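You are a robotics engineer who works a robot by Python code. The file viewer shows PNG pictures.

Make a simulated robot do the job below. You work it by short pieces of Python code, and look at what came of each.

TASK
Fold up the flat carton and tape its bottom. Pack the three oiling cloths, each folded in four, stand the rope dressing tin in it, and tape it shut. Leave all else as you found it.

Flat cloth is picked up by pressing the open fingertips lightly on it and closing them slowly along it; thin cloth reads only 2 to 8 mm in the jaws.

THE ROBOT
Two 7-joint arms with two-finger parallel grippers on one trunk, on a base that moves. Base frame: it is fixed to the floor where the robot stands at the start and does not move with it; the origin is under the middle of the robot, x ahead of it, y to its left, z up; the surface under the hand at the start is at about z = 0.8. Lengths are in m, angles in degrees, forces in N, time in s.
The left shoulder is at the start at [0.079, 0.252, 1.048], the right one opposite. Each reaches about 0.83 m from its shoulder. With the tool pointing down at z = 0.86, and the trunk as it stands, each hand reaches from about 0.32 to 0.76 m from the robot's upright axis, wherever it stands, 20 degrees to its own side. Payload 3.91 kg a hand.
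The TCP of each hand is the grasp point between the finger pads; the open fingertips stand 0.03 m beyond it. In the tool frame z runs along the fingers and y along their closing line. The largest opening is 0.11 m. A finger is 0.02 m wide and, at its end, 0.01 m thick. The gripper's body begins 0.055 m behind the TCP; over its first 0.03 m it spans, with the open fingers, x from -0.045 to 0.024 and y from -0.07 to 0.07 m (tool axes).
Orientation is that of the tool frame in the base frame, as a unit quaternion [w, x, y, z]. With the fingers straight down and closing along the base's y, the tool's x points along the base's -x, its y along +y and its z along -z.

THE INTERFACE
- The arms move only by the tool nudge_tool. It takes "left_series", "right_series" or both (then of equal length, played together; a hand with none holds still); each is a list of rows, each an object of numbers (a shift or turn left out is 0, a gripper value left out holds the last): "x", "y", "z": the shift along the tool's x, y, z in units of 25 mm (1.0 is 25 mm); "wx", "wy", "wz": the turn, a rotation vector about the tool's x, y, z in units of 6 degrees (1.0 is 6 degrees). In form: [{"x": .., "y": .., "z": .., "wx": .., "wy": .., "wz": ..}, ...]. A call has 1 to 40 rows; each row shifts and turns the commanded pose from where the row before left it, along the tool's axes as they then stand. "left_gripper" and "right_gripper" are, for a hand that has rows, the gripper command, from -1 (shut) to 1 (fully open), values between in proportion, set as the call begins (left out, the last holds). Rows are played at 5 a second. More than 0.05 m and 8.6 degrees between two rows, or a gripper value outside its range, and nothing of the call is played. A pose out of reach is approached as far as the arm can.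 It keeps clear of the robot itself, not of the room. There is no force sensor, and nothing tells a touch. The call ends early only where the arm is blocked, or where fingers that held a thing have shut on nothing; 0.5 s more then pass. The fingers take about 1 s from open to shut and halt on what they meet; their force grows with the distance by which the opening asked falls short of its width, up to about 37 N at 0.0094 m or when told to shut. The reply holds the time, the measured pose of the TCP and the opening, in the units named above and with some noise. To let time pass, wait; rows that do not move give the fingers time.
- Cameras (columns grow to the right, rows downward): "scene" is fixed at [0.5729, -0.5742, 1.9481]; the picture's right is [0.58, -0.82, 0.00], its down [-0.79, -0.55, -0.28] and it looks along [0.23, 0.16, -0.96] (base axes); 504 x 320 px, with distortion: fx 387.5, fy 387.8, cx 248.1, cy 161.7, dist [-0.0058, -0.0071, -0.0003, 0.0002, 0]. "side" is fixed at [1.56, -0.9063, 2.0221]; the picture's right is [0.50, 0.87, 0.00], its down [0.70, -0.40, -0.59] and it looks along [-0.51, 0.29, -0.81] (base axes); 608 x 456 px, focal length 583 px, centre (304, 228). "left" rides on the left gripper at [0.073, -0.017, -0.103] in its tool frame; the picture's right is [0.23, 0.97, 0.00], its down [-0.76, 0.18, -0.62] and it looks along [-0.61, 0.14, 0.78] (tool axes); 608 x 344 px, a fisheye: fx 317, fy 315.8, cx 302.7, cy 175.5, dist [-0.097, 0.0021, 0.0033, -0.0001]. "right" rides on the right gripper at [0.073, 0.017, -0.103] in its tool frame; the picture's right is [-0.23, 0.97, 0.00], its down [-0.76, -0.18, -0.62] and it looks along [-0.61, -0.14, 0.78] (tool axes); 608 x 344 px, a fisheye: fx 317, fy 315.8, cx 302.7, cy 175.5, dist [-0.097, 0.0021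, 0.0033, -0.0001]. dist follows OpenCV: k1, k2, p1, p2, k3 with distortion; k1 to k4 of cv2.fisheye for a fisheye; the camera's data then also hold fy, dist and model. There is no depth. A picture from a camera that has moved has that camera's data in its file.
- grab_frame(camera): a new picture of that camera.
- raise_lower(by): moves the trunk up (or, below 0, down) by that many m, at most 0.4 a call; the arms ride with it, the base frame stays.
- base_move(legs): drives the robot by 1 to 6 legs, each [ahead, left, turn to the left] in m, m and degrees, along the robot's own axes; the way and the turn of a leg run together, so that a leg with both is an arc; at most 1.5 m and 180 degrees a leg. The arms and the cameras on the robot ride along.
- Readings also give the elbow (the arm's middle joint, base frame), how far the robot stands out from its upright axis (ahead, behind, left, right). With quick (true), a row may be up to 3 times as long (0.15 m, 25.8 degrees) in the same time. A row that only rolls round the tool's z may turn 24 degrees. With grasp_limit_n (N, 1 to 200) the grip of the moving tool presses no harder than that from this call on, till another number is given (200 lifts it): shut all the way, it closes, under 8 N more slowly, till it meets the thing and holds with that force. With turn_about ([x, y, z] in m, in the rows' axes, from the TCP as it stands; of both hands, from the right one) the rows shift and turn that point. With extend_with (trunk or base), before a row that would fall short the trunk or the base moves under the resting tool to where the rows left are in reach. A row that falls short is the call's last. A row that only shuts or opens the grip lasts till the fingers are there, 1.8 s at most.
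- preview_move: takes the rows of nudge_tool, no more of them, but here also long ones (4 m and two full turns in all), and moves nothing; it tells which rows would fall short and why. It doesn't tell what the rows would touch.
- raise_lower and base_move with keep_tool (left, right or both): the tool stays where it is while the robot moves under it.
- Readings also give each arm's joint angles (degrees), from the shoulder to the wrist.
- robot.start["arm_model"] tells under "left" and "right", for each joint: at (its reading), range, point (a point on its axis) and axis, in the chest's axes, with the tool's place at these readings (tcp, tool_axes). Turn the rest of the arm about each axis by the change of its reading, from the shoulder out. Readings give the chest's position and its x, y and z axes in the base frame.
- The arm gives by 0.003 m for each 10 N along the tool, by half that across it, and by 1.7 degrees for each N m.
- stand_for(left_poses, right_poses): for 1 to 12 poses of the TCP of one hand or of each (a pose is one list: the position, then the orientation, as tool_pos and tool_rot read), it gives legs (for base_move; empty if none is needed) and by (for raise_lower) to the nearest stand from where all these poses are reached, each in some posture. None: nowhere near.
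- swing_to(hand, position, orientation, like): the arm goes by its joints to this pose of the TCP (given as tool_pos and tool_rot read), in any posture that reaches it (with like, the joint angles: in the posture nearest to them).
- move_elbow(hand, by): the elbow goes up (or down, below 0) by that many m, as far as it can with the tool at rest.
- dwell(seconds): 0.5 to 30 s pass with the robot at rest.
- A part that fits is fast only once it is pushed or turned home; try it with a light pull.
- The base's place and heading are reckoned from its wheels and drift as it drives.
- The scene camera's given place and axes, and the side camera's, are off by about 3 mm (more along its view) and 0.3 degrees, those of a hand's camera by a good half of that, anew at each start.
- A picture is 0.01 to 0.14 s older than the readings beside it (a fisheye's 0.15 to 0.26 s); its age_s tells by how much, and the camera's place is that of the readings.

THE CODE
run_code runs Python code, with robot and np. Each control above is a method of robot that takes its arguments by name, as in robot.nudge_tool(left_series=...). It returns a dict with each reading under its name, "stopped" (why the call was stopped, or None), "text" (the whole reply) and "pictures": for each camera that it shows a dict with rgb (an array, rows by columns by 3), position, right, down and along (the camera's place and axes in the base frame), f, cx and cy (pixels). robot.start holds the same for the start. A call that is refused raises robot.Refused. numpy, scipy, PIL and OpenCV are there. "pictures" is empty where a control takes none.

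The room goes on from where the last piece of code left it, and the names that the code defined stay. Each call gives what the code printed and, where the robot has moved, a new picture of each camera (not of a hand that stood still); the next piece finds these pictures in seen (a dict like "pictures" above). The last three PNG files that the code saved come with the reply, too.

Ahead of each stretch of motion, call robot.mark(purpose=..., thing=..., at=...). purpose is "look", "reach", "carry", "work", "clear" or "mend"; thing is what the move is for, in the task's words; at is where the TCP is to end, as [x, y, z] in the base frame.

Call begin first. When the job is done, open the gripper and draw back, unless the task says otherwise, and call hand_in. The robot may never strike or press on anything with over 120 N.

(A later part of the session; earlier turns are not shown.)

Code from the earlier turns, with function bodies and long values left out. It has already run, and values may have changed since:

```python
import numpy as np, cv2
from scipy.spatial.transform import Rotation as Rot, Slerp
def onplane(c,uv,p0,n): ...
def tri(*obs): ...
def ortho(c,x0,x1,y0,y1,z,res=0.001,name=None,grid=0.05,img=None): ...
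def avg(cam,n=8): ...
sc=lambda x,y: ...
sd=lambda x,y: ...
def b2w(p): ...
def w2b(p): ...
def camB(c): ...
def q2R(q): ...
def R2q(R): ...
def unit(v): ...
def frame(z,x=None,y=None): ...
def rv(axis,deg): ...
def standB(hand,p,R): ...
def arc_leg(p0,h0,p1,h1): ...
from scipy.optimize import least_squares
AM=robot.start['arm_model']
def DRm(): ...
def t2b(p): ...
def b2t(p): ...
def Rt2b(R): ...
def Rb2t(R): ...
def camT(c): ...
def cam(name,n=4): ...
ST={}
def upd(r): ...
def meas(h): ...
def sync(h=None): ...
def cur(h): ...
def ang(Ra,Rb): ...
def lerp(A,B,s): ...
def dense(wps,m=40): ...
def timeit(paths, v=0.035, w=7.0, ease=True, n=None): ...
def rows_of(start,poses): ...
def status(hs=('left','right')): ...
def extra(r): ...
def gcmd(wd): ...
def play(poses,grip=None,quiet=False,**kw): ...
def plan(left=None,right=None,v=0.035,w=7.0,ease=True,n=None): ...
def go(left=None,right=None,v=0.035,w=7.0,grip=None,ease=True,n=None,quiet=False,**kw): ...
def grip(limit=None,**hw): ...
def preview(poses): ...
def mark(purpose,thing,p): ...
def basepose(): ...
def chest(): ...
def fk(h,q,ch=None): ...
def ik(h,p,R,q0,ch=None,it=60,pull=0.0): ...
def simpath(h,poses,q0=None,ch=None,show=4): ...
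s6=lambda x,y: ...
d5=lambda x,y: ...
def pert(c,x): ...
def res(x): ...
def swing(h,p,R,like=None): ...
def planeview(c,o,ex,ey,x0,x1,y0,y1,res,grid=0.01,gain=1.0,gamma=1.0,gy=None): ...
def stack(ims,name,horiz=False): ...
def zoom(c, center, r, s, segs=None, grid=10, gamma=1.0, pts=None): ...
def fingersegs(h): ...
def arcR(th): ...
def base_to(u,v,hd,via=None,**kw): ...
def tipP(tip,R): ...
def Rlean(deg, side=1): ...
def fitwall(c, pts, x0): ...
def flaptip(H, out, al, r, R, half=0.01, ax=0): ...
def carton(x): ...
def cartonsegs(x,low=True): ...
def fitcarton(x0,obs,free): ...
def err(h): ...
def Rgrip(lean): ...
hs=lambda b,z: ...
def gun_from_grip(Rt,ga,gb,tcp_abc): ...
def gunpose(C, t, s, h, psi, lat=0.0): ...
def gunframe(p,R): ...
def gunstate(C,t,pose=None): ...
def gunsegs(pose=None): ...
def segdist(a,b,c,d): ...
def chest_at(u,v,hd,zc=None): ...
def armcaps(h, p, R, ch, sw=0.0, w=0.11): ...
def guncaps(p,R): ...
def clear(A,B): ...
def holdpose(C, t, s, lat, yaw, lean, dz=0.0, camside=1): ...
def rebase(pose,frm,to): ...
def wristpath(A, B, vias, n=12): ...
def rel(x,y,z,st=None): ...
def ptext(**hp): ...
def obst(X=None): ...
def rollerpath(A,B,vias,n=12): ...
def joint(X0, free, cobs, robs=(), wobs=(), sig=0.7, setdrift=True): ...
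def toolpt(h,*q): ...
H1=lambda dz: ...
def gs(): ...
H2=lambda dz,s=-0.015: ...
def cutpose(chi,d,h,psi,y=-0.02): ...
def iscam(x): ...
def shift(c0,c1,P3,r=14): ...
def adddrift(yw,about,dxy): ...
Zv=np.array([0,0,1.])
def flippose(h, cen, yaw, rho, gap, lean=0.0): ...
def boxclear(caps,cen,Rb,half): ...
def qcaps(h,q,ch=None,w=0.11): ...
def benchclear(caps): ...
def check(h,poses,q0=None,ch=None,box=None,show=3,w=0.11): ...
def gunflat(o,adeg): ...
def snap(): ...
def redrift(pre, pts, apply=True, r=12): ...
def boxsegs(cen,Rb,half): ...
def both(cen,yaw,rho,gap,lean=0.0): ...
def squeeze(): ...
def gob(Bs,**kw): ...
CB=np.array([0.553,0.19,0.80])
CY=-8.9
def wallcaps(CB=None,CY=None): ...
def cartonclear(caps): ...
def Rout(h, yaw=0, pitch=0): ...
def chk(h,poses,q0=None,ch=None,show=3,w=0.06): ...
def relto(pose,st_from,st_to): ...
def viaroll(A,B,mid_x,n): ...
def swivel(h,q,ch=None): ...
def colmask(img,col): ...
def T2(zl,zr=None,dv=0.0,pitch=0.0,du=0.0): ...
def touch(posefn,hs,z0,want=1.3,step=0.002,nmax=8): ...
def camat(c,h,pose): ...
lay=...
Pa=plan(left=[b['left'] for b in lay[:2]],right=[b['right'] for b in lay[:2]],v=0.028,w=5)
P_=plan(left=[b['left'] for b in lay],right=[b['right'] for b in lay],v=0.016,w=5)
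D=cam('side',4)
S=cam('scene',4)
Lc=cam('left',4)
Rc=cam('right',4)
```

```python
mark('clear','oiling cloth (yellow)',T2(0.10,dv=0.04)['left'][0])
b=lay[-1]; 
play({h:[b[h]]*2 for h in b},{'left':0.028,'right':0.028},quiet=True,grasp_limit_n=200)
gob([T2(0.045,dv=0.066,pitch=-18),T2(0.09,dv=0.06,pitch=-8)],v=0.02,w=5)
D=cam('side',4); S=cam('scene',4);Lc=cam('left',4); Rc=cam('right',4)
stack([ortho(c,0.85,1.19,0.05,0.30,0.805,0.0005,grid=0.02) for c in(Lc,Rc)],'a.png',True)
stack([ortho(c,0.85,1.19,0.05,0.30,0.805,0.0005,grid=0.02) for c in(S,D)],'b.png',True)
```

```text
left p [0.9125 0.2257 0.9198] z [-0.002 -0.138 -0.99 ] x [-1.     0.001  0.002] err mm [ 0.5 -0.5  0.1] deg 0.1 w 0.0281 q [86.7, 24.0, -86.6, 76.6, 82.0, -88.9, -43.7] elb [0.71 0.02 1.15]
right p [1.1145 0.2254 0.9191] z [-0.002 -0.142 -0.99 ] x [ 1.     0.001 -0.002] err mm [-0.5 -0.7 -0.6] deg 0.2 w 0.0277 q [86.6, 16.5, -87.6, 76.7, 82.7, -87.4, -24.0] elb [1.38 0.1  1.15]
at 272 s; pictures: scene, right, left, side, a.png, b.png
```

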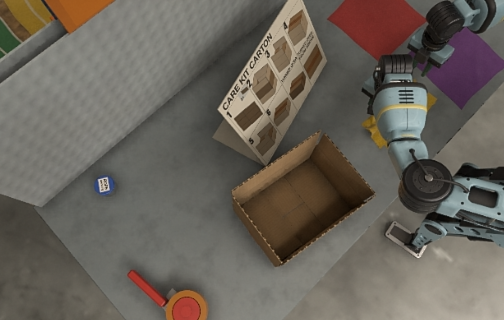

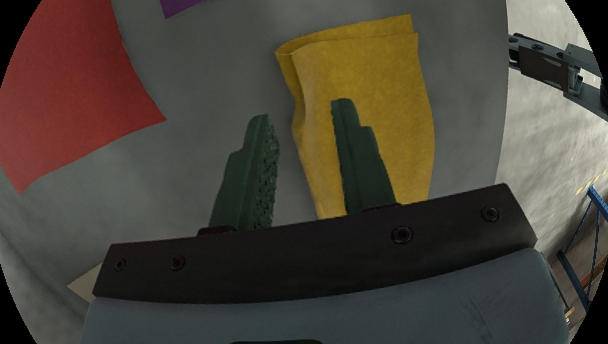

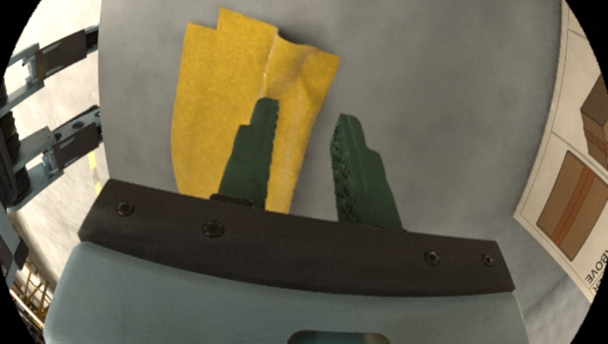

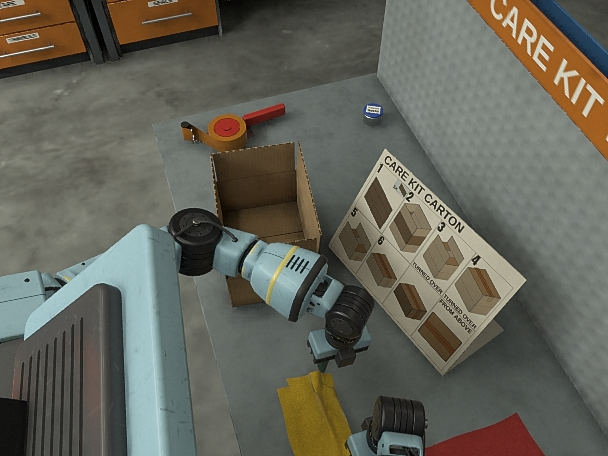

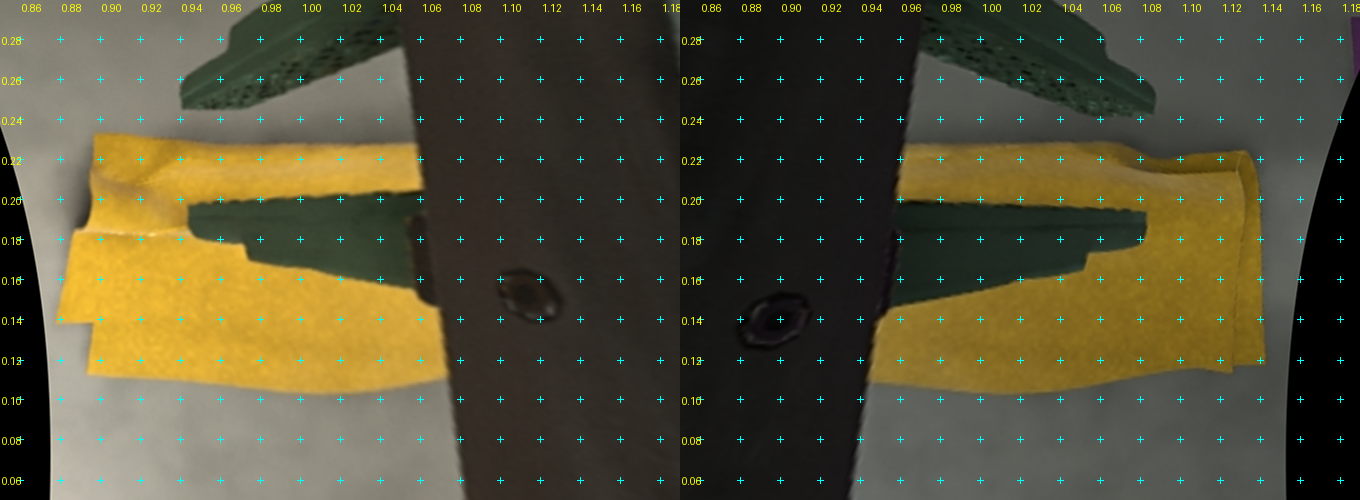

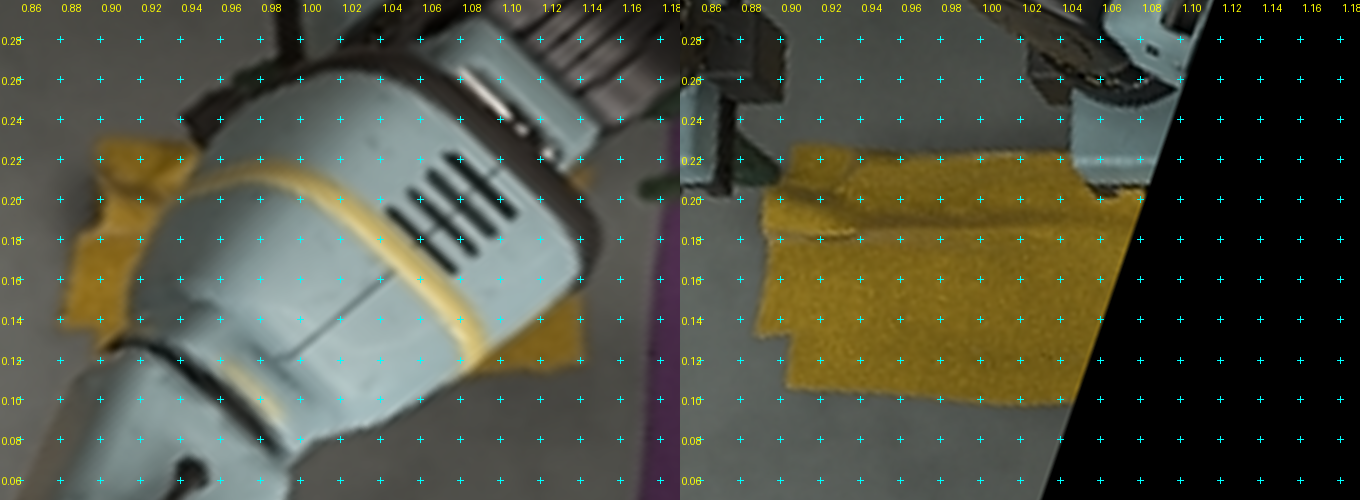

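```python
def inbox(s,lat,z,pitch=0.0,yaw=0.0,side=0.0):
    # tips at (s,lat,z) in the carton; pitch>0: wrist toward +s; side>0: wrist toward the far side; camera toward the robot
    Rb=rv(Zv,CY); R=Rb@rv(Zv,yaw)@rv([1,0,0],-side)@rv([0,1,0],pitch)@frame(-Zv,x=[0,-1,0])
    return tipP(CB+Rb@np.array([s,lat,z]),R)
for h,sts in(('left',((1.09,-0.27,95.7),(1.0,-0.22,95),(0.9,-0.22,90),(0.8,-0.22,90),(0.95,-0.17,100))),('right',((0.75,-0.22,104),(0.8,-0.2,115),(0.85,-0.17,125)))):
  for st in sts:
    ch=chest_at(*st); print(h,st)
    for a in((-0.085,0.015,0.125,18),(0.0,0.015,0.035,15),(0.02,0.015,0.035,5)):
        pose=inbox(*a); r=[armcaps(h,*pose,ch,sw,0.004) for sw in(-25,-10,5,20,40)]
        print('   ',a,'reach %.3f'%r[0][1],[(float(c[0]),c[1],c[2]) for c in [cartonclear(x[0]) for x in r]])
```

```text
left (1.09, -0.27, 95.7)
    (-0.085, 0.015, 0.125, 18) reach 0.573 [(0.002, 'L', 4), (0.002, 'L', 4), (0.002, 'L', 4), (0.002, 'L', 4), (0.002, 'L', 4)]
    (0.0, 0.015, 0.035, 15) reach 0.552 [(-0.053, 'N', 2), (-0.038, 'N', 2), (-0.023, 'N', 2), (-0.007, 'N', 2), (0.013, 'N', 2)]
    (0.02, 0.015, 0.035, 5) reach 0.560 [(-0.047, 'N', 2), (-0.032, 'N', 2), (-0.017, 'N', 2), (-0.002, 'N', 2), (0.016, 'R', 4)]
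left (1.0, -0.22, 95)
    (-0.085, 0.015, 0.125, 18) reach 0.485 [(0.002, 'L', 4), (0.002, 'L', 4), (0.002, 'L', 4), (0.002, 'L', 4), (0.002, 'L', 4)]
    (0.0, 0.015, 0.035, 15) reach 0.475 [(-0.061, 'N', 2), (-0.042, 'N', 2), (-0.021, 'N', 2), (-0.0, 'N', 2), (0.018, 'R', 4)]
    (0.02, 0.015, 0.035, 5) reach 0.480 [(-0.055, 'N', 2), (-0.036, 'N', 2), (-0.016, 'N', 2), (0.005, 'N', 2), (0.016, 'R', 4)]
left (0.9, -0.22, 90)
    (-0.085, 0.015, 0.125, 18) reach 0.431 [(0.002, 'L', 4), (0.002, 'L', 4), (0.002, 'L', 4), (0.002, 'L', 4), (0.002, 'L', 4)]
    (0.0, 0.015, 0.035, 15) reach 0.437 [(-0.064, 'N', 2), (-0.04, 'N', 2), (-0.015, 'N', 2), (0.008, 'N', 2), (0.018, 'R', 4)]
    (0.02, 0.015, 0.035, 5) reach 0.439 [(-0.058, 'N', 2), (-0.036, 'N', 2), (-0.012, 'N', 2), (0.012, 'N', 2), (0.016, 'R', 4)]
left (0.8, -0.22, 90)
    (-0.085, 0.015, 0.125, 18) reach 0.417 [(-0.003, 'N', 2), (0.002, 'L', 4), (0.002, 'L', 4), (0.002, 'L', 4), (0.002, 'L', 4)]
    (0.0, 0.015, 0.035, 15) reach 0.440 [(-0.064, 'N', 2), (-0.035, 'N', 2), (-0.005, 'N', 2), (0.018, 'R', 4), (0.018, 'R', 4)]
    (0.02, 0.015, 0.035, 5) reach 0.438 [(-0.059, 'N', 2), (-0.031, 'N', 2), (-0.003, 'N', 2), (0.016, 'R', 4), (0.016, 'R', 4)]
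left (0.95, -0.17, 100)
    (-0.085, 0.015, 0.125, 18) reach 0.441 [(0.002, 'L', 4), (0.002, 'L', 4), (0.002, 'L', 4), (0.002, 'L', 4), (0.002, 'L', 4)]
    (0.0, 0.015, 0.035, 15) reach 0.439 [(-0.063, 'N', 2), (-0.042, 'N', 2), (-0.019, 'N', 2), (0.005, 'N', 2), (0.018, 'R', 4)]
    (0.02, 0.015, 0.035, 5) reach 0.442 [(-0.058, 'N', 2), (-0.037, 'N', 2), (-0.014, 'N', 2), (0.009, 'N', 2), (0.016, 'R', 4)]
right (0.75, -0.22, 104)
    (-0.085, 0.015, 0.125, 18) reach 0.575 [(0.002, 'L', 4), (0.002, 'L', 4), (0.002, 'L', 4), (0.002, 'L', 4), (0.002, 'L', 4)]
    (0.0, 0.015, 0.035, 15) reach 0.537 [(-0.032, 'R', 2), (-0.023, 'R', 2), (-0.012, 'R', 2), (0.0, 'R', 2), (0.017, 'R', 2)]
    (0.02, 0.015, 0.035, 5) reach 0.549 [(-0.04, 'R', 2), (-0.027, 'R', 2), (-0.012, 'R', 2), (0.002, 'R', 2), (0.016, 'R', 4)]
right (0.8, -0.2, 115)
    (-0.085, 0.015, 0.125, 18) reach 0.565 [(0.002, 'L', 4), (0.002, 'L', 4), (0.002, 'L', 4), (0.002, 'L', 4), (0.002, 'L', 4)]
    (0.0, 0.015, 0.035, 15) reach 0.523 [(-0.034, 'R', 2), (-0.026, 'R', 2), (-0.014, 'R', 2), (0.0, 'R', 2), (0.018, 'R', 4)]
    (0.02, 0.015, 0.035, 5) reach 0.535 [(-0.042, 'R', 2), (-0.028, 'R', 2), (-0.013, 'R', 2), (0.003, 'R', 2), (0.016, 'R', 4)]
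right (0.85, -0.17, 125)
    (-0.085, 0.015, 0.125, 18) reach 0.557 [(0.002, 'L', 4), (0.002, 'L', 4), (0.002, 'L', 4), (0.002, 'L', 4), (0.002, 'L', 4)]
    (0.0, 0.015, 0.035, 15) reach 0.512 [(-0.039, 'R', 2), (-0.03, 'R', 2), (-0.016, 'R', 2), (0.0, 'R', 2), (0.018, 'R', 4)]
    (0.02, 0.015, 0.035, 5) reach 0.526 [(-0.045, 'R', 2), (-0.03, 'R', 2), (-0.013, 'R', 2), (0.004, 'R', 2), (0.016, 'R', 4)]
at 272 s; pictures: none, as the robot has not moved
```

```python
def iksw(h,p,R,sw,q0,ch=None):
    rg=np.array(AM[h]['range'],float)
    def f(q):
        P_,Q,_,_=fk(h,q,ch); return np.concatenate([(P_-p)*1000,Rot.from_matrix(R@Q.T).as_rotvec()*300,[(swivel(h,q,ch)-sw)*0.3]])
    so=least_squares(f,np.clip(q0,rg[:,0]+3.1,rg[:,1]-3.1),bounds=(rg[:,0]+3,rg[:,1]-3)); return so.x,np.linalg.norm(so.fun[:6]),swivel(h,so.x,ch)
q0=np.array(ST['left_joint angles']); print(swivel('left',q0),swivel('right',ST['right_joint angles']))
for a in((-0.075,0.015,0.135,15,0,4),(0.0,0.01,0.05,15,0,6)):
    for sw in(0,20,35,50,65):
        q,e,s_=iksw('left',*inbox(*a),sw,q0+[0,0,0,0,0,0,60]); cp=qcaps('left',q,None,0.004)
        print(a,sw,q.round(0),round(e,2),round(s_),cp[0][1].round(2),[float(round(x,3)) for x in np.array([boxclear(cp,*b) for b in wallcaps()]).min(0)[1:6]])
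```

```text
-6.34357320453369 -7.685851835059336
(-0.075, 0.015, 0.135, 15, 0, 4) 0 [ 90.  54. -83.  59.  70. -84.  -9.] 0.0 0 [ 0.58 -0.08  1.19] [0.089, 0.054, 0.071, 0.009, 0.037]
(-0.075, 0.015, 0.135, 15, 0, 4) 20 [ 105.   53. -114.   59.   87.  -74.   -7.] 0.0 20 [ 0.58 -0.07  1.23] [0.113, 0.072, 0.071, 0.009, 0.037]
(-0.075, 0.015, 0.135, 15, 0, 4) 35 [ 114.   49. -134.   59.  100.  -66.   -7.] 0.0 35 [ 0.59 -0.06  1.26] [0.129, 0.084, 0.071, 0.009, 0.037]
(-0.075, 0.015, 0.135, 15, 0, 4) 50 [ 118.   46. -144.   59.  107.  -62.   -9.] 0.11 43 [ 0.6  -0.05  1.28] [0.136, 0.09, 0.07, 0.008, 0.037]
(-0.075, 0.015, 0.135, 15, 0, 4) 65 [ 118.   46. -144.   59.  108.  -62.   -9.] 0.36 43 [ 0.6  -0.05  1.28] [0.136, 0.09, 0.07, 0.008, 0.037]
(0.0, 0.01, 0.05, 15, 0, 6) 0 [ 78.  51. -80.  68.  64. -82.   4.] 0.0 0 [ 0.59 -0.08  1.14] [0.033, -0.014, 0.012, 0.018, 0.027]
(0.0, 0.01, 0.05, 15, 0, 6) 20 [  95.   50. -110.   68.   80.  -71.    8.] 0.0 20 [ 0.59 -0.06  1.19] [0.056, 0.006, 0.012, 0.018, 0.027]
(0.0, 0.01, 0.05, 15, 0, 6) 35 [ 106.   46. -131.   68.   92.  -62.    8.] 0.0 35 [ 0.6  -0.05  1.23] [0.073, 0.021, 0.012, 0.018, 0.027]
(0.0, 0.01, 0.05, 15, 0, 6) 50 [ 111.   42. -144.   68.  101.  -56.    8.] 0.05 46 [ 0.62 -0.03  1.25] [0.084, 0.031, 0.012, 0.018, 0.027]
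(0.0, 0.01, 0.05, 15, 0, 6) 65 [ 111.   42. -144.   68.  101.  -56.    8.] 0.23 46 [ 0.62 -0.03  1.25] [0.084, 0.031, 0.012, 0.018, 0.027]
at 272 s; pictures: none, as the robot has not moved
```

```python
def Rnear(yaw=0.0,pitch=0.0): return rv(Zv,yaw)@rv([0,1,0],pitch)@frame(-Zv,x=[0,-1,0])
PM=np.array([1.0105,0.167,0.80])
mark('reach','oiling cloth (yellow)',PM+[0,0,0.035])
P_=plan(left=[tipP(PM+[-0.03,0.02,0.08],Rnear(-25)),tipP(PM+[0,0,0.045],Rnear(0))],right=[tipP(np.array([1.33,0.19,0.90]),Rout('right')),tipP(np.array([1.40,0.16,0.90]),Rout('right'))],w=8)
preview(P_); play(P_,{'left':0.06,'right':0.06})
Lc=cam('left',4); Rc=cam('right',4); D=cam('side',4)
stack([ortho(Lc,0.85,1.19,0.05,0.30,0.805,0.0005,grid=0.02),ortho(Rc,1.15,1.49,0.0,0.33,0.803,0.0005,grid=0.02)],'a.png',True)
```

```text
every row is in reach
left p [1.0103 0.1667 0.8747] z [ 0.003  0.    -1.   ] x [-0.001 -1.    -0.   ] err mm [-0.2 -0.3 -0.3] deg 0.2 w 0.06 q [75.4, 18.1, -83.6, 89.9, 64.1, -87.4, 64.8] elb [0.74 0.01 1.09]
right p [1.4004 0.1596 0.9301] z [-0.     0.004 -1.   ] x [ 1. -0. -0.] err mm [ 0.4 -0.4  0.1] deg 0.2 w 0.0597 q [83.8, 67.2, -88.6, 114.8, 76.2, -78.4, -35.0] elb [ 1.63 -0.04  1.19]
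at 275 s; pictures: scene, right, left, side, a.png
```

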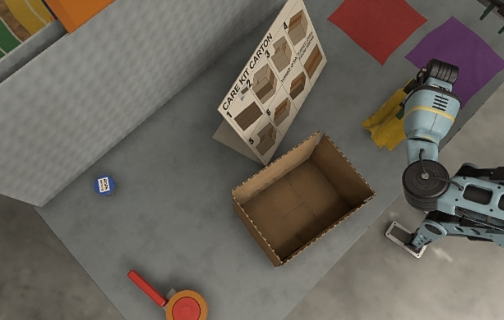

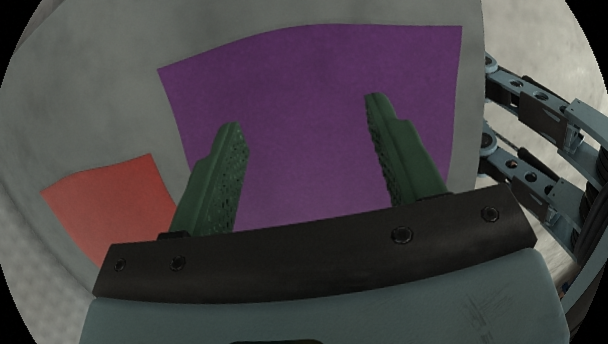

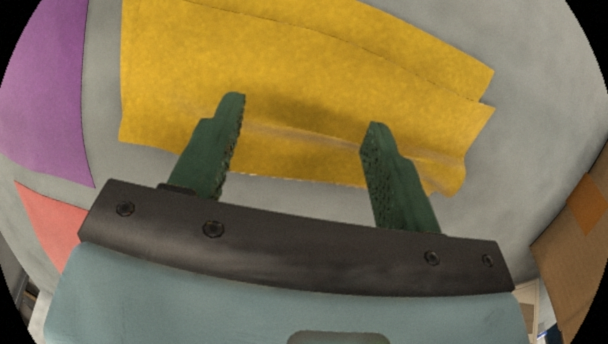

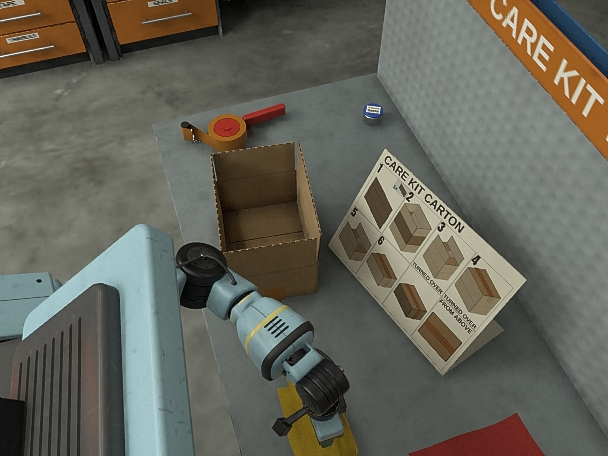

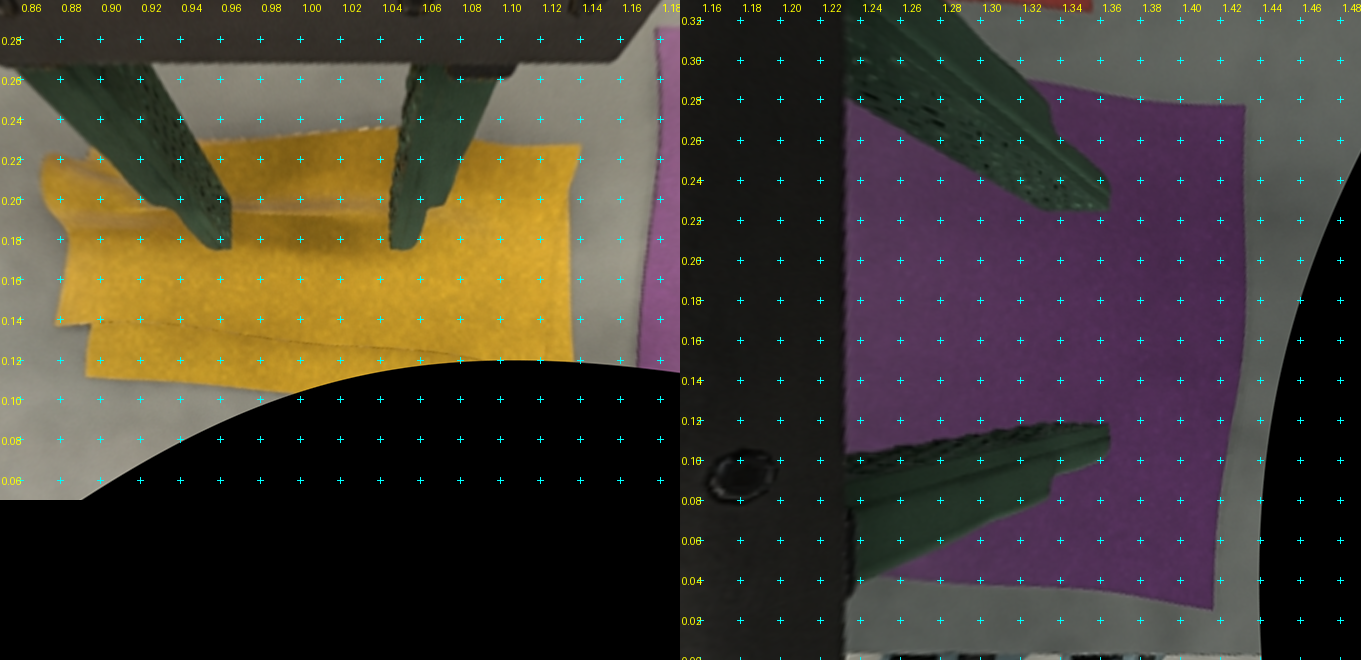

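```python
PM=np.array([1.009,0.168,0.80])
pf=lambda h,z:tipP(PM+[0,0,z],Rnear(0))
go(left=[pf('left',0.007)],v=0.02,quiet=True); print(err('left'))
zc=touch(pf,('left',),{'left':0.007},want=1.6)
mark('work','oiling cloth (yellow)',cur('left')[0])
grip(7.5,left=0.0)
Lc=cam('left',4); S=cam('scene',4)
stack([zoom(Lc,(300,110),(200,110),3,None,20),zoom(S,PM,55,6)],'a.png',True)
```

```text
[ 0.2249  0.0184 -0.2   ]
{'left': (0.005, np.float64(0.4))}
{'left': (0.003, np.float64(1.9))}
left p [1.0097 0.1677 0.8351] z [-0.     0.003 -1.   ] x [-0.001 -1.    -0.003] err mm [ 0.7 -0.3  2.1] deg 0.2 w 0.0114 q [73.0, 17.1, -86.1, 85.6, 61.7, -82.8, 63.1] elb [0.75 0.01 1.08]
at 281 s; pictures: scene, left, side, a.png
```

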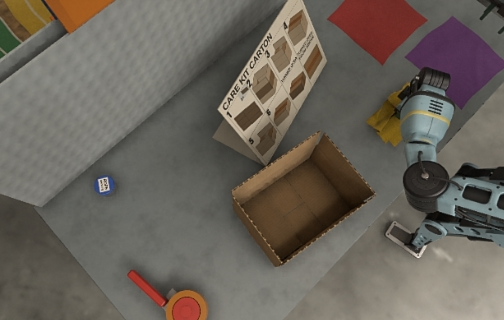

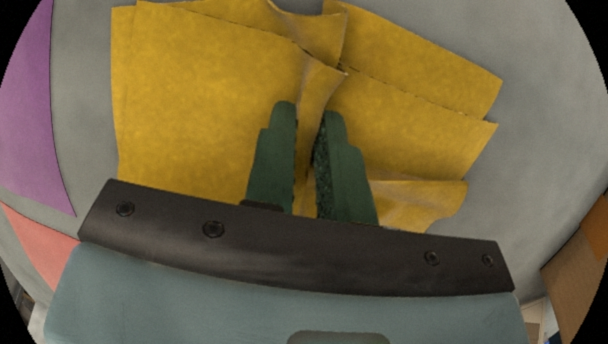

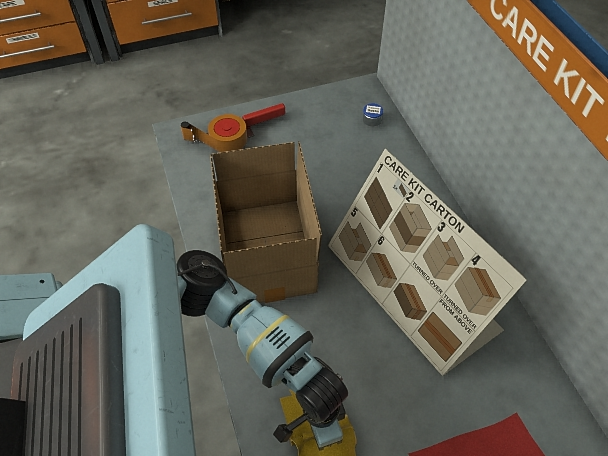

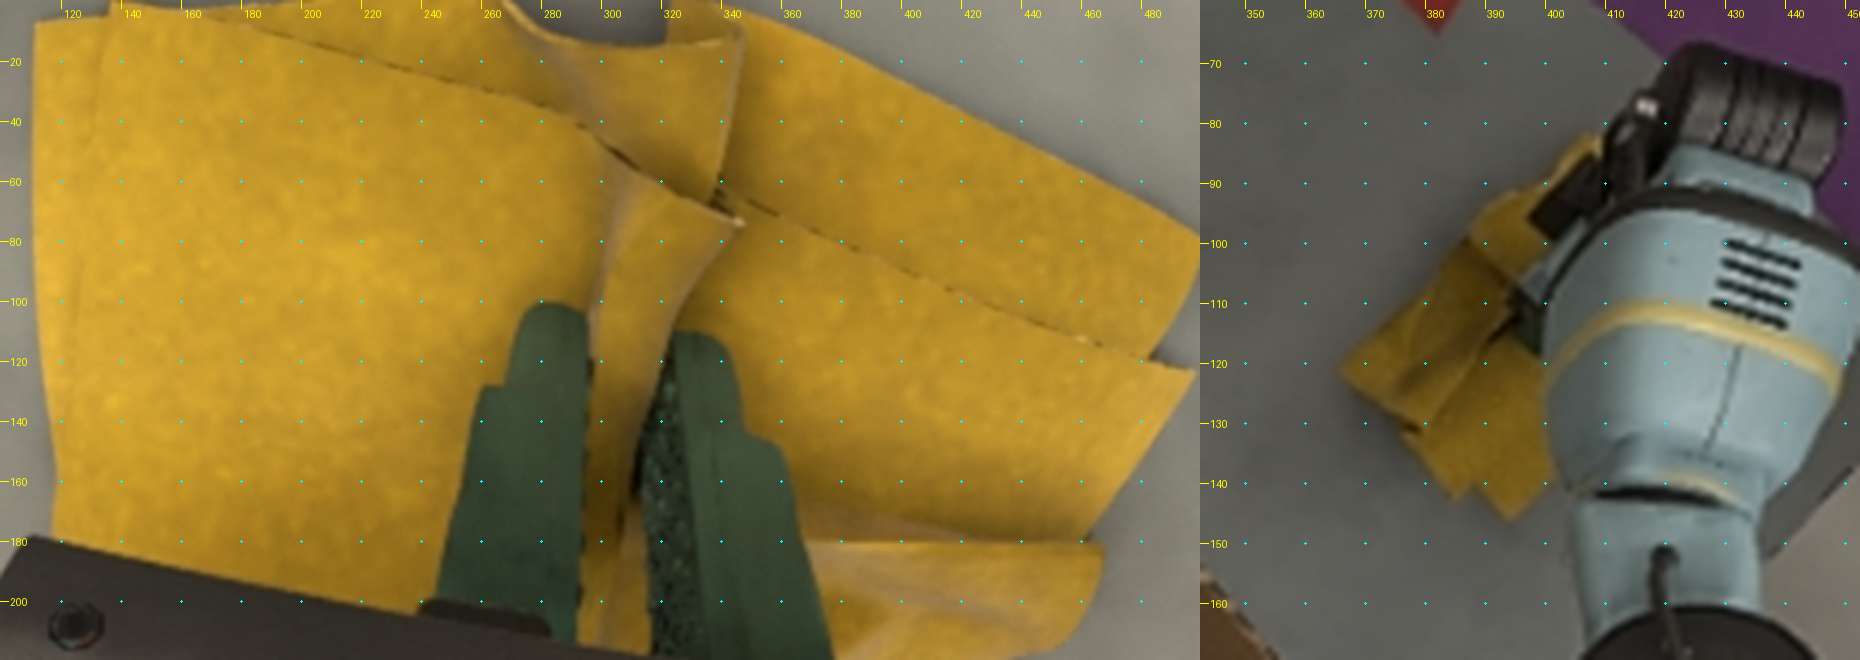

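```python
mark('carry','oiling cloth (yellow)',inbox(0.0,0.012,0.05,15)[0])
go(left=[pf('left',0.06),tipP(PM+[-0.02,0,0.15],Rnear(-3))],v=0.02,grip={'left':0.0},grasp_limit_n=16)
Lc=cam('left',4); S=cam('scene',4); D=cam('side',4); Rc=cam('right',4)
stack([zoom(Lc,(300,110),(200,110),3,None,20),zoom(S,PM+[-0.02,0,0.1],45,7)],'a.png',True)
stack([zoom(D,PM+[-0.02,0,0.1],55,6),zoom(Rc,(304,172),(304,172),1.5,None,50,0.7)],'b.png',True)
```

```text
left p [0.9891 0.1677 0.9802] z [ 0.001 -0.001 -1.   ] x [-0.052 -0.999  0.001] err mm [ 0.1 -0.3  0.2] deg 0.1 w 0.0034 q [83.9, 22.5, -77.8, 98.6, 73.5, -96.9, 64.1] elb [0.72 0.02 1.14]
at 285 s; pictures: scene, left, side, a.png, b.png
```

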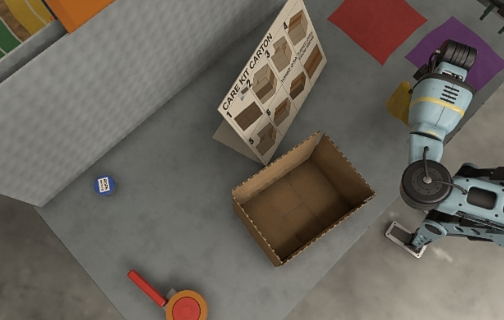

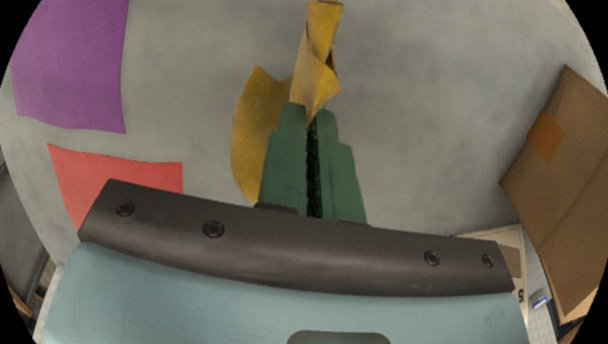

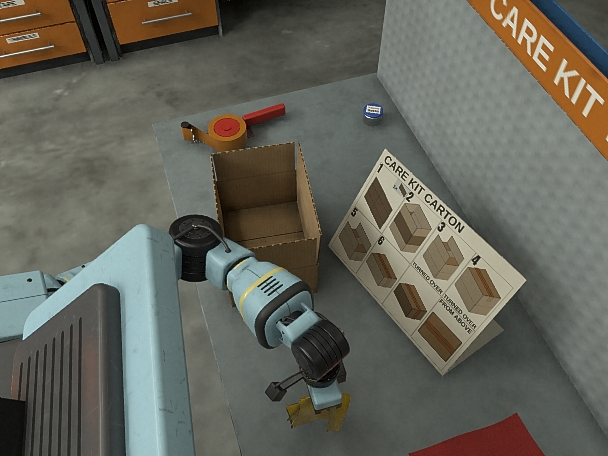

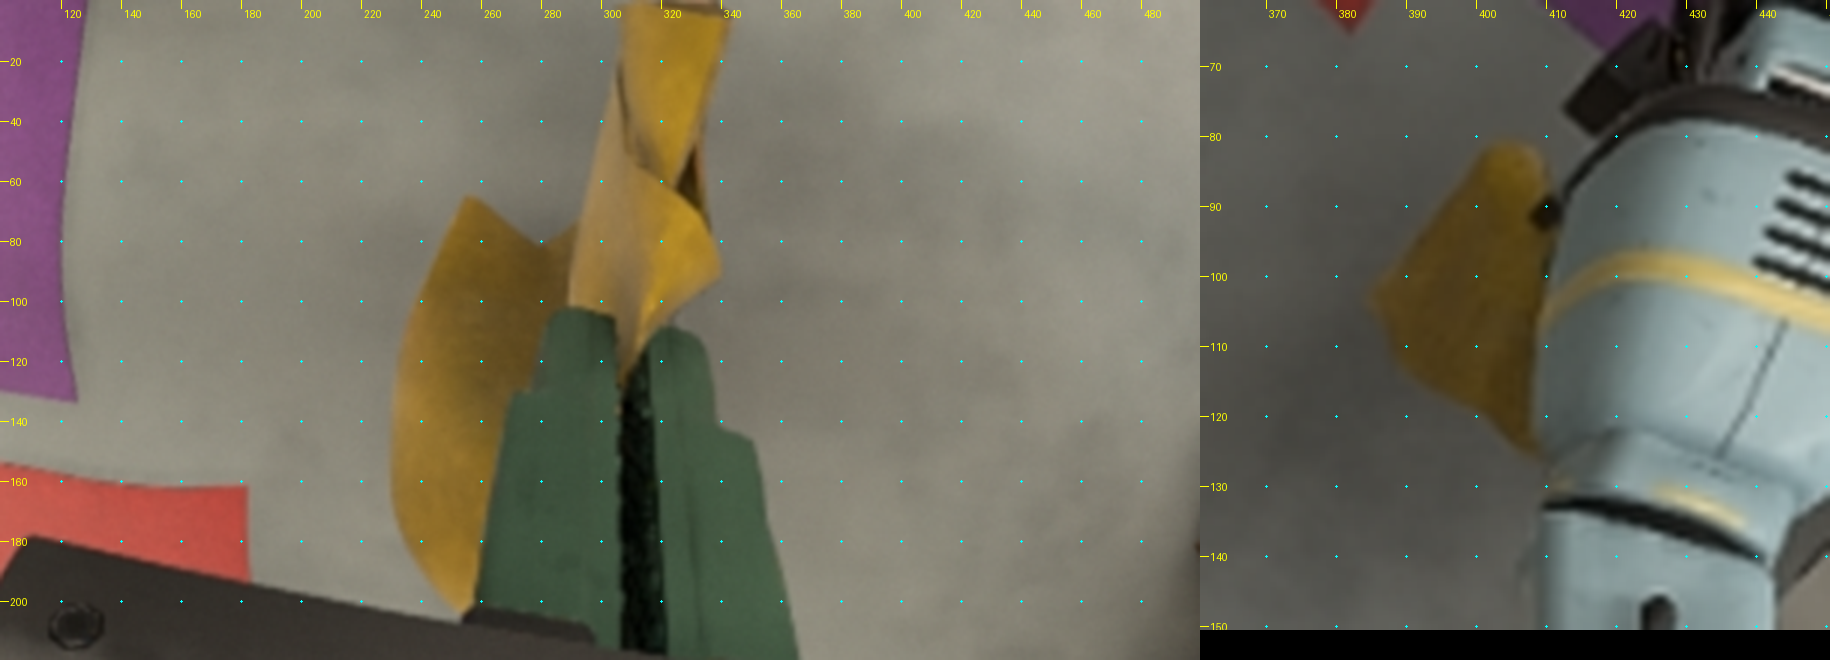

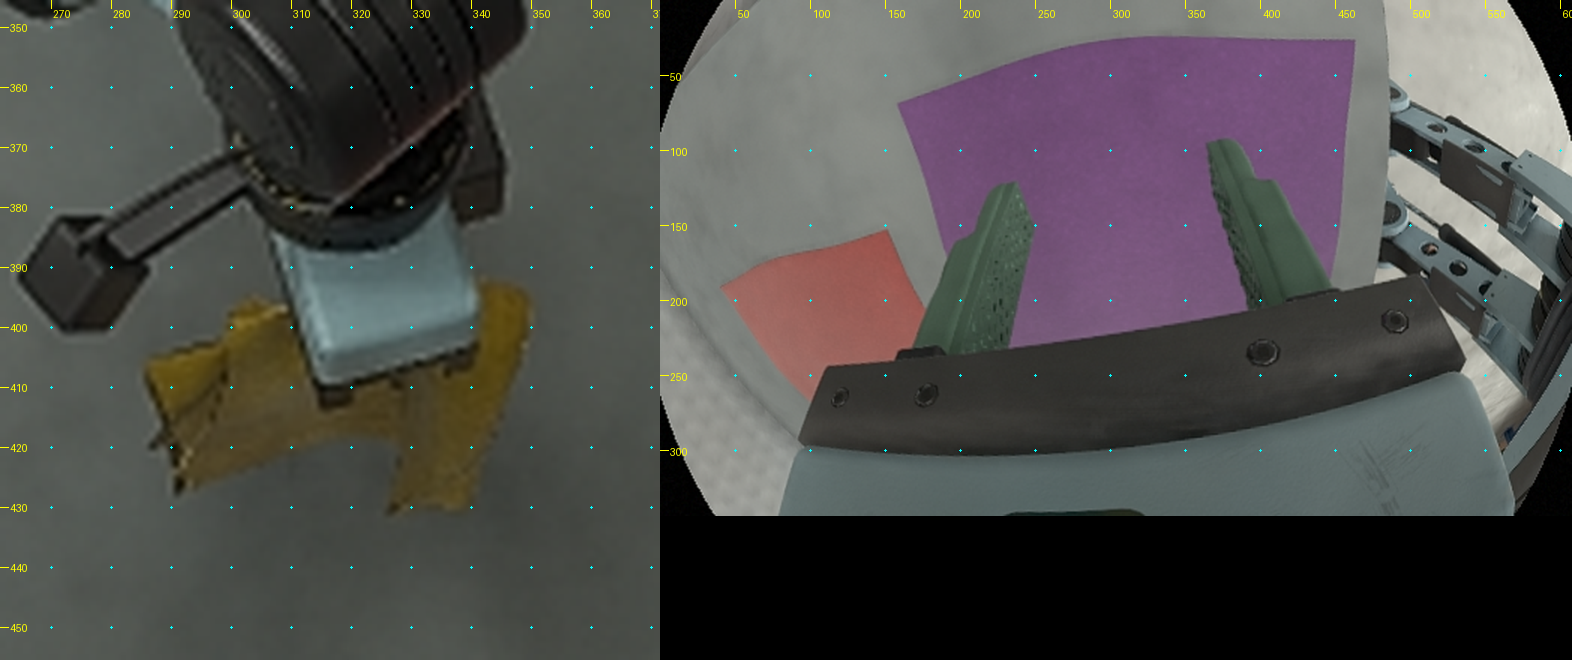

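```python
tip=toolpt('left',0,0,0.03); print(tip)
for a,b in(((255,66),(327,430)),((255,66),(339,429)),((231,150),(339,429)),((252,200),(349,395))):
    X3,r=tri((Lc,a),(D,b)); print(a,b,(X3-tip).round(3),round(r,4))
for a,b in(((385,103),(291,427)),((385,103),(339,429)),((385,103),(349,395)),((405,81),(349,395)),((405,81),(339,429)),((409,126),(291,427)),((409,126),(286,406))):
    X3,r=tri((S,a),(D,b)); print(a,b,(X3-tip).round(3),round(r,4))
stack([planeview(c,tip,[0,1,0],[0,0,1],-0.1,0.1,-0.15,0.05,0.0004,0.02,gamma=0.7) for c in(S,D,Rc)],'a.png',True)
```

```text
[0.9891 0.1677 0.9502]
(255, 66) (327, 430) [ 0.039  0.009 -0.111] 0.0034
(255, 66) (339, 429) [ 0.039  0.031 -0.15 ] 0.0053
(231, 150) (339, 429) [ 0.053  0.03  -0.033] 0.0188
(252, 200) (349, 395) [ 0.022  0.054 -0.002] 0.0018
(385, 103) (291, 427) [ 0.006 -0.001 -0.129] 0.0572
(385, 103) (339, 429) [ 0.032  0.049 -0.169] 0.0098
(385, 103) (349, 395) [-0.007  0.063 -0.096] 0.0089
(405, 81) (349, 395) [0.025 0.052 0.002] 0.0001
(405, 81) (339, 429) [ 0.063  0.039 -0.057] 0.0175
(409, 126) (291, 427) [ 0.006 -0.053 -0.133] 0.0058
(409, 126) (286, 406) [-0.022 -0.052 -0.085] 0.0066
at 285 s; pictures: a.png
```

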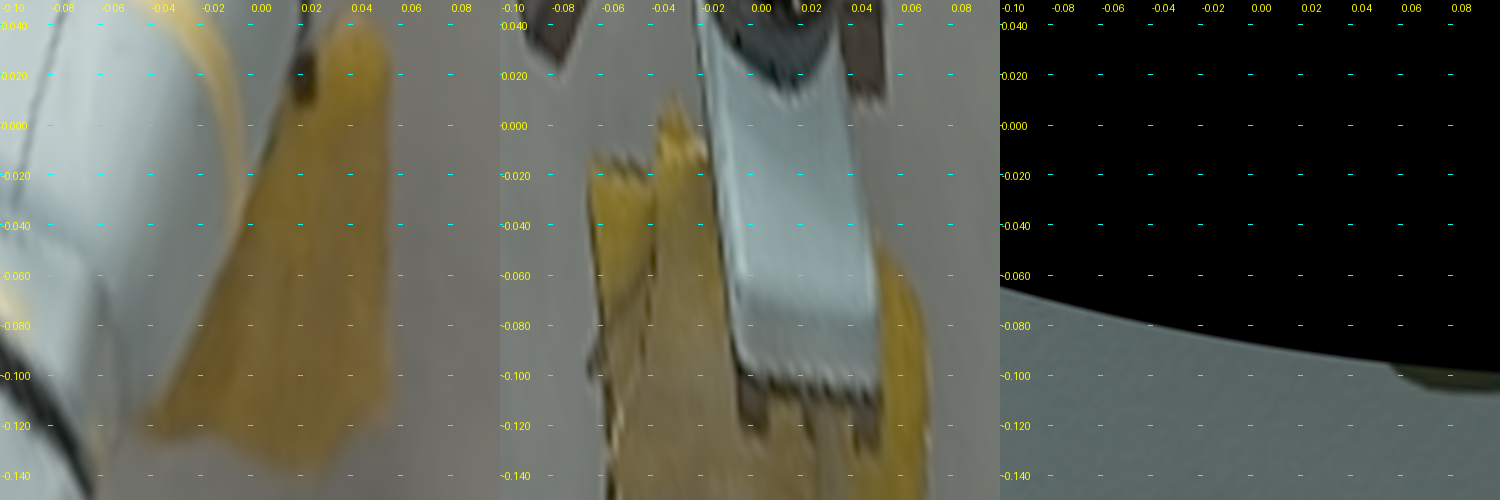

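```python
laypath=[(0.10,0.012,0.165,-10,0,2),(0.082,0.012,0.135,-12,0,2),(0.05,0.012,0.105,-12,0,3),(0.015,0.012,0.075,-10,0,3),(-0.018,0.012,0.052,-8,0,3)]
q0=np.array(ST['left_joint angles'])
for st in (None,(1.0,-0.24,95),(0.9,-0.24,92)):
    ch=None if st is None else chest_at(*st); print(st)
    for a in (laypath[1],laypath[3],laypath[4]):
        for sw in(5,25,45):
            q,e,s_=iksw('left',*inbox(*a),sw,q0,ch); cp=qcaps('left',q,ch,0.004)
            print('  ',a[:3],sw,q.round(0),round(e,2),round(s_),cp[0][1].round(2),[float(round(x,3)) for x in np.array([boxclear(cp,*b) for b in wallcaps()]).min(0)[1:6]])
```

```text
None
   (0.082, 0.012, 0.135) 5 [ 94.  58. -92.  75. 100. -81.   0.] 0.0 5 [ 0.56 -0.1   1.21] [0.105, 0.062, 0.079, -0.003, 0.036]
   (0.082, 0.012, 0.135) 25 [ 114.   54. -125.   75.  117.  -70.   -4.] 0.0 25 [ 0.57 -0.08  1.26] [0.134, 0.083, 0.079, -0.003, 0.036]
   (0.082, 0.012, 0.135) 45 [ 123.   48. -144.   75.  130.  -62.   -9.] 0.08 39 [ 0.59 -0.07  1.3 ] [0.152, 0.098, 0.079, -0.003, 0.036]
   (0.015, 0.012, 0.075) 5 [ 85.  52. -87.  54.  97. -80. -15.] 0.0 5 [ 0.58 -0.08  1.17] [0.058, 0.013, 0.034, 0.028, 0.022]
   (0.015, 0.012, 0.075) 25 [  99.   50. -115.   54.  115.  -71.  -17.] 0.0 25 [ 0.59 -0.06  1.21] [0.077, 0.029, 0.034, 0.028, 0.022]
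   (0.015, 0.012, 0.075) 45 [ 109.   45. -141.   54.  135.  -64.  -23.] 0.0 45 [ 0.6  -0.04  1.24] [0.093, 0.043, 0.034, 0.028, 0.022]
   (-0.018, 0.012, 0.052) 5 [ 83.  47. -85.  41.  95. -79. -23.] 0.0 5 [ 0.6  -0.06  1.16] [0.037, -0.004, 0.023, 0.012, 0.022]
   (-0.018, 0.012, 0.052) 25 [  93.   46. -111.   41.  114.  -72.  -25.] 0.0 25 [ 0.6  -0.05  1.18] [0.051, 0.008, 0.023, 0.012, 0.022]
   (-0.018, 0.012, 0.052) 45 [ 101.   43. -136.   41.  135.  -66.  -29.] 0.0 45 [ 0.61 -0.03  1.21] [0.062, 0.018, 0.023, 0.012, 0.022]
(1.0, -0.24, 95)
   (0.082, 0.012, 0.135) 5 [ 95.  59. -94.  95.  97. -77.  20.] 0.0 5 [ 0.46 -0.07  1.21] [0.103, 0.063, 0.079, -0.003, 0.036]
   (0.082, 0.012, 0.135) 25 [ 119.   54. -129.   95.  112.  -62.   16.] 0.0 25 [ 0.47 -0.05  1.28] [0.142, 0.091, 0.079, -0.003, 0.036]
   (0.082, 0.012, 0.135) 45 [ 128.   48. -144.   95.  122.  -54.   12.] 0.1 37 [ 0.49 -0.04  1.32] [0.162, 0.106, 0.079, -0.003, 0.036]
   (0.015, 0.012, 0.075) 5 [ 85.  58. -88.  82.  93. -76.   8.] 0.0 5 [ 0.46 -0.07  1.18] [0.064, 0.014, 0.034, 0.028, 0.022]
   (0.015, 0.012, 0.075) 25 [ 107.   55. -123.   82.  109.  -63.    5.] 0.0 25 [ 0.47 -0.05  1.24] [0.093, 0.038, 0.034, 0.028, 0.022]
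   (0.015, 0.012, 0.075) 45 [ 118.   48. -144.   82.  123.  -53.   -0.] 0.05 41 [ 0.49 -0.03  1.28] [0.114, 0.056, 0.034, 0.028, 0.023]
   (-0.018, 0.012, 0.052) 5 [ 81.  57. -86.  75.  91. -75.   3.] 0.0 5 [ 0.47 -0.07  1.16] [0.049, -0.004, 0.023, 0.012, 0.022]
   (-0.018, 0.012, 0.052) 25 [ 102.   55. -119.   75.  107.  -63.    1.] 0.0 25 [ 0.47 -0.05  1.22] [0.074, 0.018, 0.023, 0.012, 0.022]
   (-0.018, 0.012, 0.052) 45 [ 114.   47. -144.   75.  124.  -53.   -5.] 0.02 43 [ 0.49 -0.02  1.26] [0.095, 0.037, 0.023, 0.012, 0.022]
(0.9, -0.24, 92)
   (0.082, 0.012, 0.135) 5 [ 97.  55. -97. 104.  94. -73.  37.] 0.0 5 [ 0.39 -0.02  1.21] [0.097, 0.065, 0.079, -0.003, 0.036]
   (0.082, 0.012, 0.135) 25 [ 119.   49. -128.  104.  107.  -57.   34.] 0.0 25 [ 0.4  -0.    1.29] [0.142, 0.095, 0.079, -0.003, 0.036]
   (0.082, 0.012, 0.135) 45 [ 130.   41. -144.  104.  119.  -47.   28.] 0.07 39 [0.43 0.01 1.33] [0.169, 0.114, 0.079, -0.003, 0.036]
   (0.015, 0.012, 0.075) 5 [ 86.  57. -92.  94.  90. -73.  26.] 0.0 5 [ 0.38 -0.04  1.18] [0.059, 0.016, 0.034, 0.028, 0.022]
   (0.015, 0.012, 0.075) 25 [ 109.   52. -125.   94.  104.  -58.   24.] 0.0 25 [ 0.39 -0.01  1.25] [0.095, 0.044, 0.034, 0.028, 0.022]
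   (0.015, 0.012, 0.075) 45 [ 121.   45. -144.   94.  116.  -47.   19.] 0.06 40 [0.42 0.01 1.29] [0.12, 0.063, 0.034, 0.028, 0.023]
   (-0.018, 0.012, 0.052) 5 [ 82.  57. -89.  90.  87. -73.  21.] 0.0 5 [ 0.38 -0.04  1.17] [0.046, -0.002, 0.023, 0.012, 0.022]
   (-0.018, 0.012, 0.052) 25 [ 105.   53. -123.   90.  102.  -58.   20.] 0.0 25 [ 0.39 -0.01  1.23] [0.077, 0.024, 0.023, 0.012, 0.022]
   (-0.018, 0.012, 0.052) 45 [ 117.   46. -144.   90.  115.  -47.   15.] 0.04 41 [0.41 0.01 1.27] [0.102, 0.044, 0.023, 0.012, 0.023]
at 285 s; pictures: none, as the robot has not moved
```

```python
hov=inbox(0.085,0.012,0.21,-8,0,0)
wl=[tipP(np.array([0.90,0.17,1.10]),rv([1,0,0],8)@Rnear(-5)),inbox(0.21,0.012,0.385,0,0,-15),inbox(0.10,0.012,0.385,-4,0,-15),inbox(0.085,0.012,0.30,-6,0,-6),hov]
P_=plan(left=wl,v=0.033,w=5); chk('left',P_['left'],w=0.004); preview(P_)
```

```text
l 0 [ 91.  25. -85. 100.  79. -92.  65.] card 0.313 bench 0.164 (np.float64(0.088), 'N', 0) elb [0.71 0.03 1.18] 
l 3 [109.  34. -92. 108.  90. -87.  63.] card 0.342 bench 0.249 (np.float64(0.179), 'N', 0) elb [0.66 0.   1.27] 
l 6 [121.  44. -95. 111.  97. -87.  54.] card 0.361 bench 0.320 (np.float64(0.179), 'R', 7) elb [ 0.61 -0.05  1.32] 
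l 9 [128.  56. -96. 109. 100. -89.  39.] card 0.367 bench 0.372 (np.float64(0.158), 'R', 7) elb [ 0.57 -0.11  1.33] 
l 12 [129.  64. -97.  99. 101. -90.  20.] card 0.340 bench 0.384 (np.float64(0.151), 'R', 7) elb [ 0.55 -0.14  1.31] 
l 15 [ 123.   64. -100.   89.  102.  -89.   10.] card 0.292 bench 0.324 (np.float64(0.1), 'R', 6) elb [ 0.55 -0.14  1.29] 
l 18 [ 110.   61. -100.   84.  101.  -85.    6.] card 0.234 bench 0.225 (np.float64(0.037), 'R', 6) elb [ 0.55 -0.11  1.26] 
l 19 [108.  61. -99.  82. 101. -85.   6.] card 0.224 bench 0.209 (np.float64(0.036), 'R', 6) elb [ 0.56 -0.11  1.25] 
every row is in reach
at 285 s; pictures: scene, side
```

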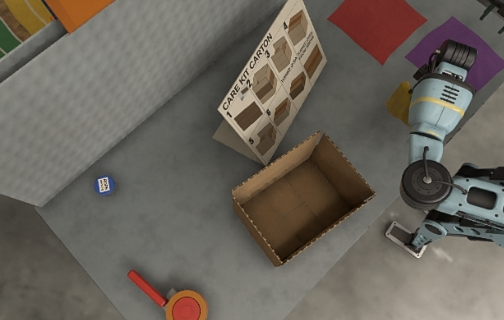

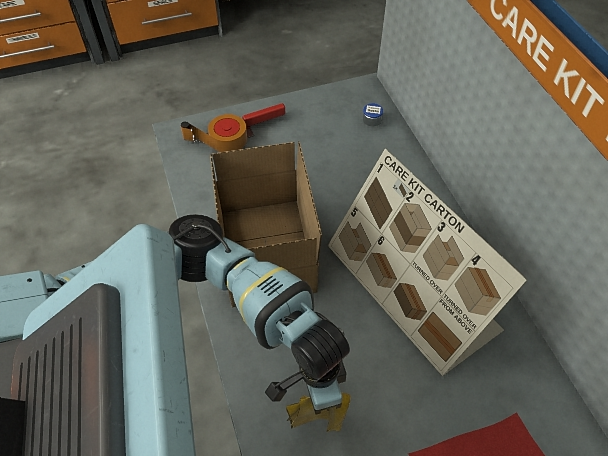

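```python
P_=plan(left=wl[:3]+[inbox(0.08,0.012,0.27,-7,0,-3)],v=0.033,w=5); play(P_); print(swivel('left',ST['left_joint angles']))
Lc=cam('left',4); S=cam('scene',4); D=cam('side',4)
def csegs():
    Rb=rv(Zv,CY); return boxsegs(CB+[0,0,0.1215],Rb,np.array([0.139,0.0995,0.1135]))
stack([zoom(Lc,(304,172),(304,172),2,csegs(),50,0.7)],'a.png')
stack([zoom(S,CB+[0,0,0.15],(85,80),4,csegs()+fingersegs('left'),10,0.75),zoom(D,CB+[0,0,0.15],(70,100),4,csegs()+fingersegs('left'),10,0.75)],'b.png',True)
```

```text
left p [0.6296 0.1887 1.0989] z [ 0.125  0.033 -0.992] x [-0.154 -0.987 -0.052] err mm [-0.4  0.2 -0.8] deg 0.2 w 0.0034 q [92.9, 60.9, -66.4, 84.3, 90.1, -100.2, 7.8] elb [ 0.55 -0.11  1.22]
-14.449816162466842
at 292 s; pictures: scene, left, side, a.png, b.png
```

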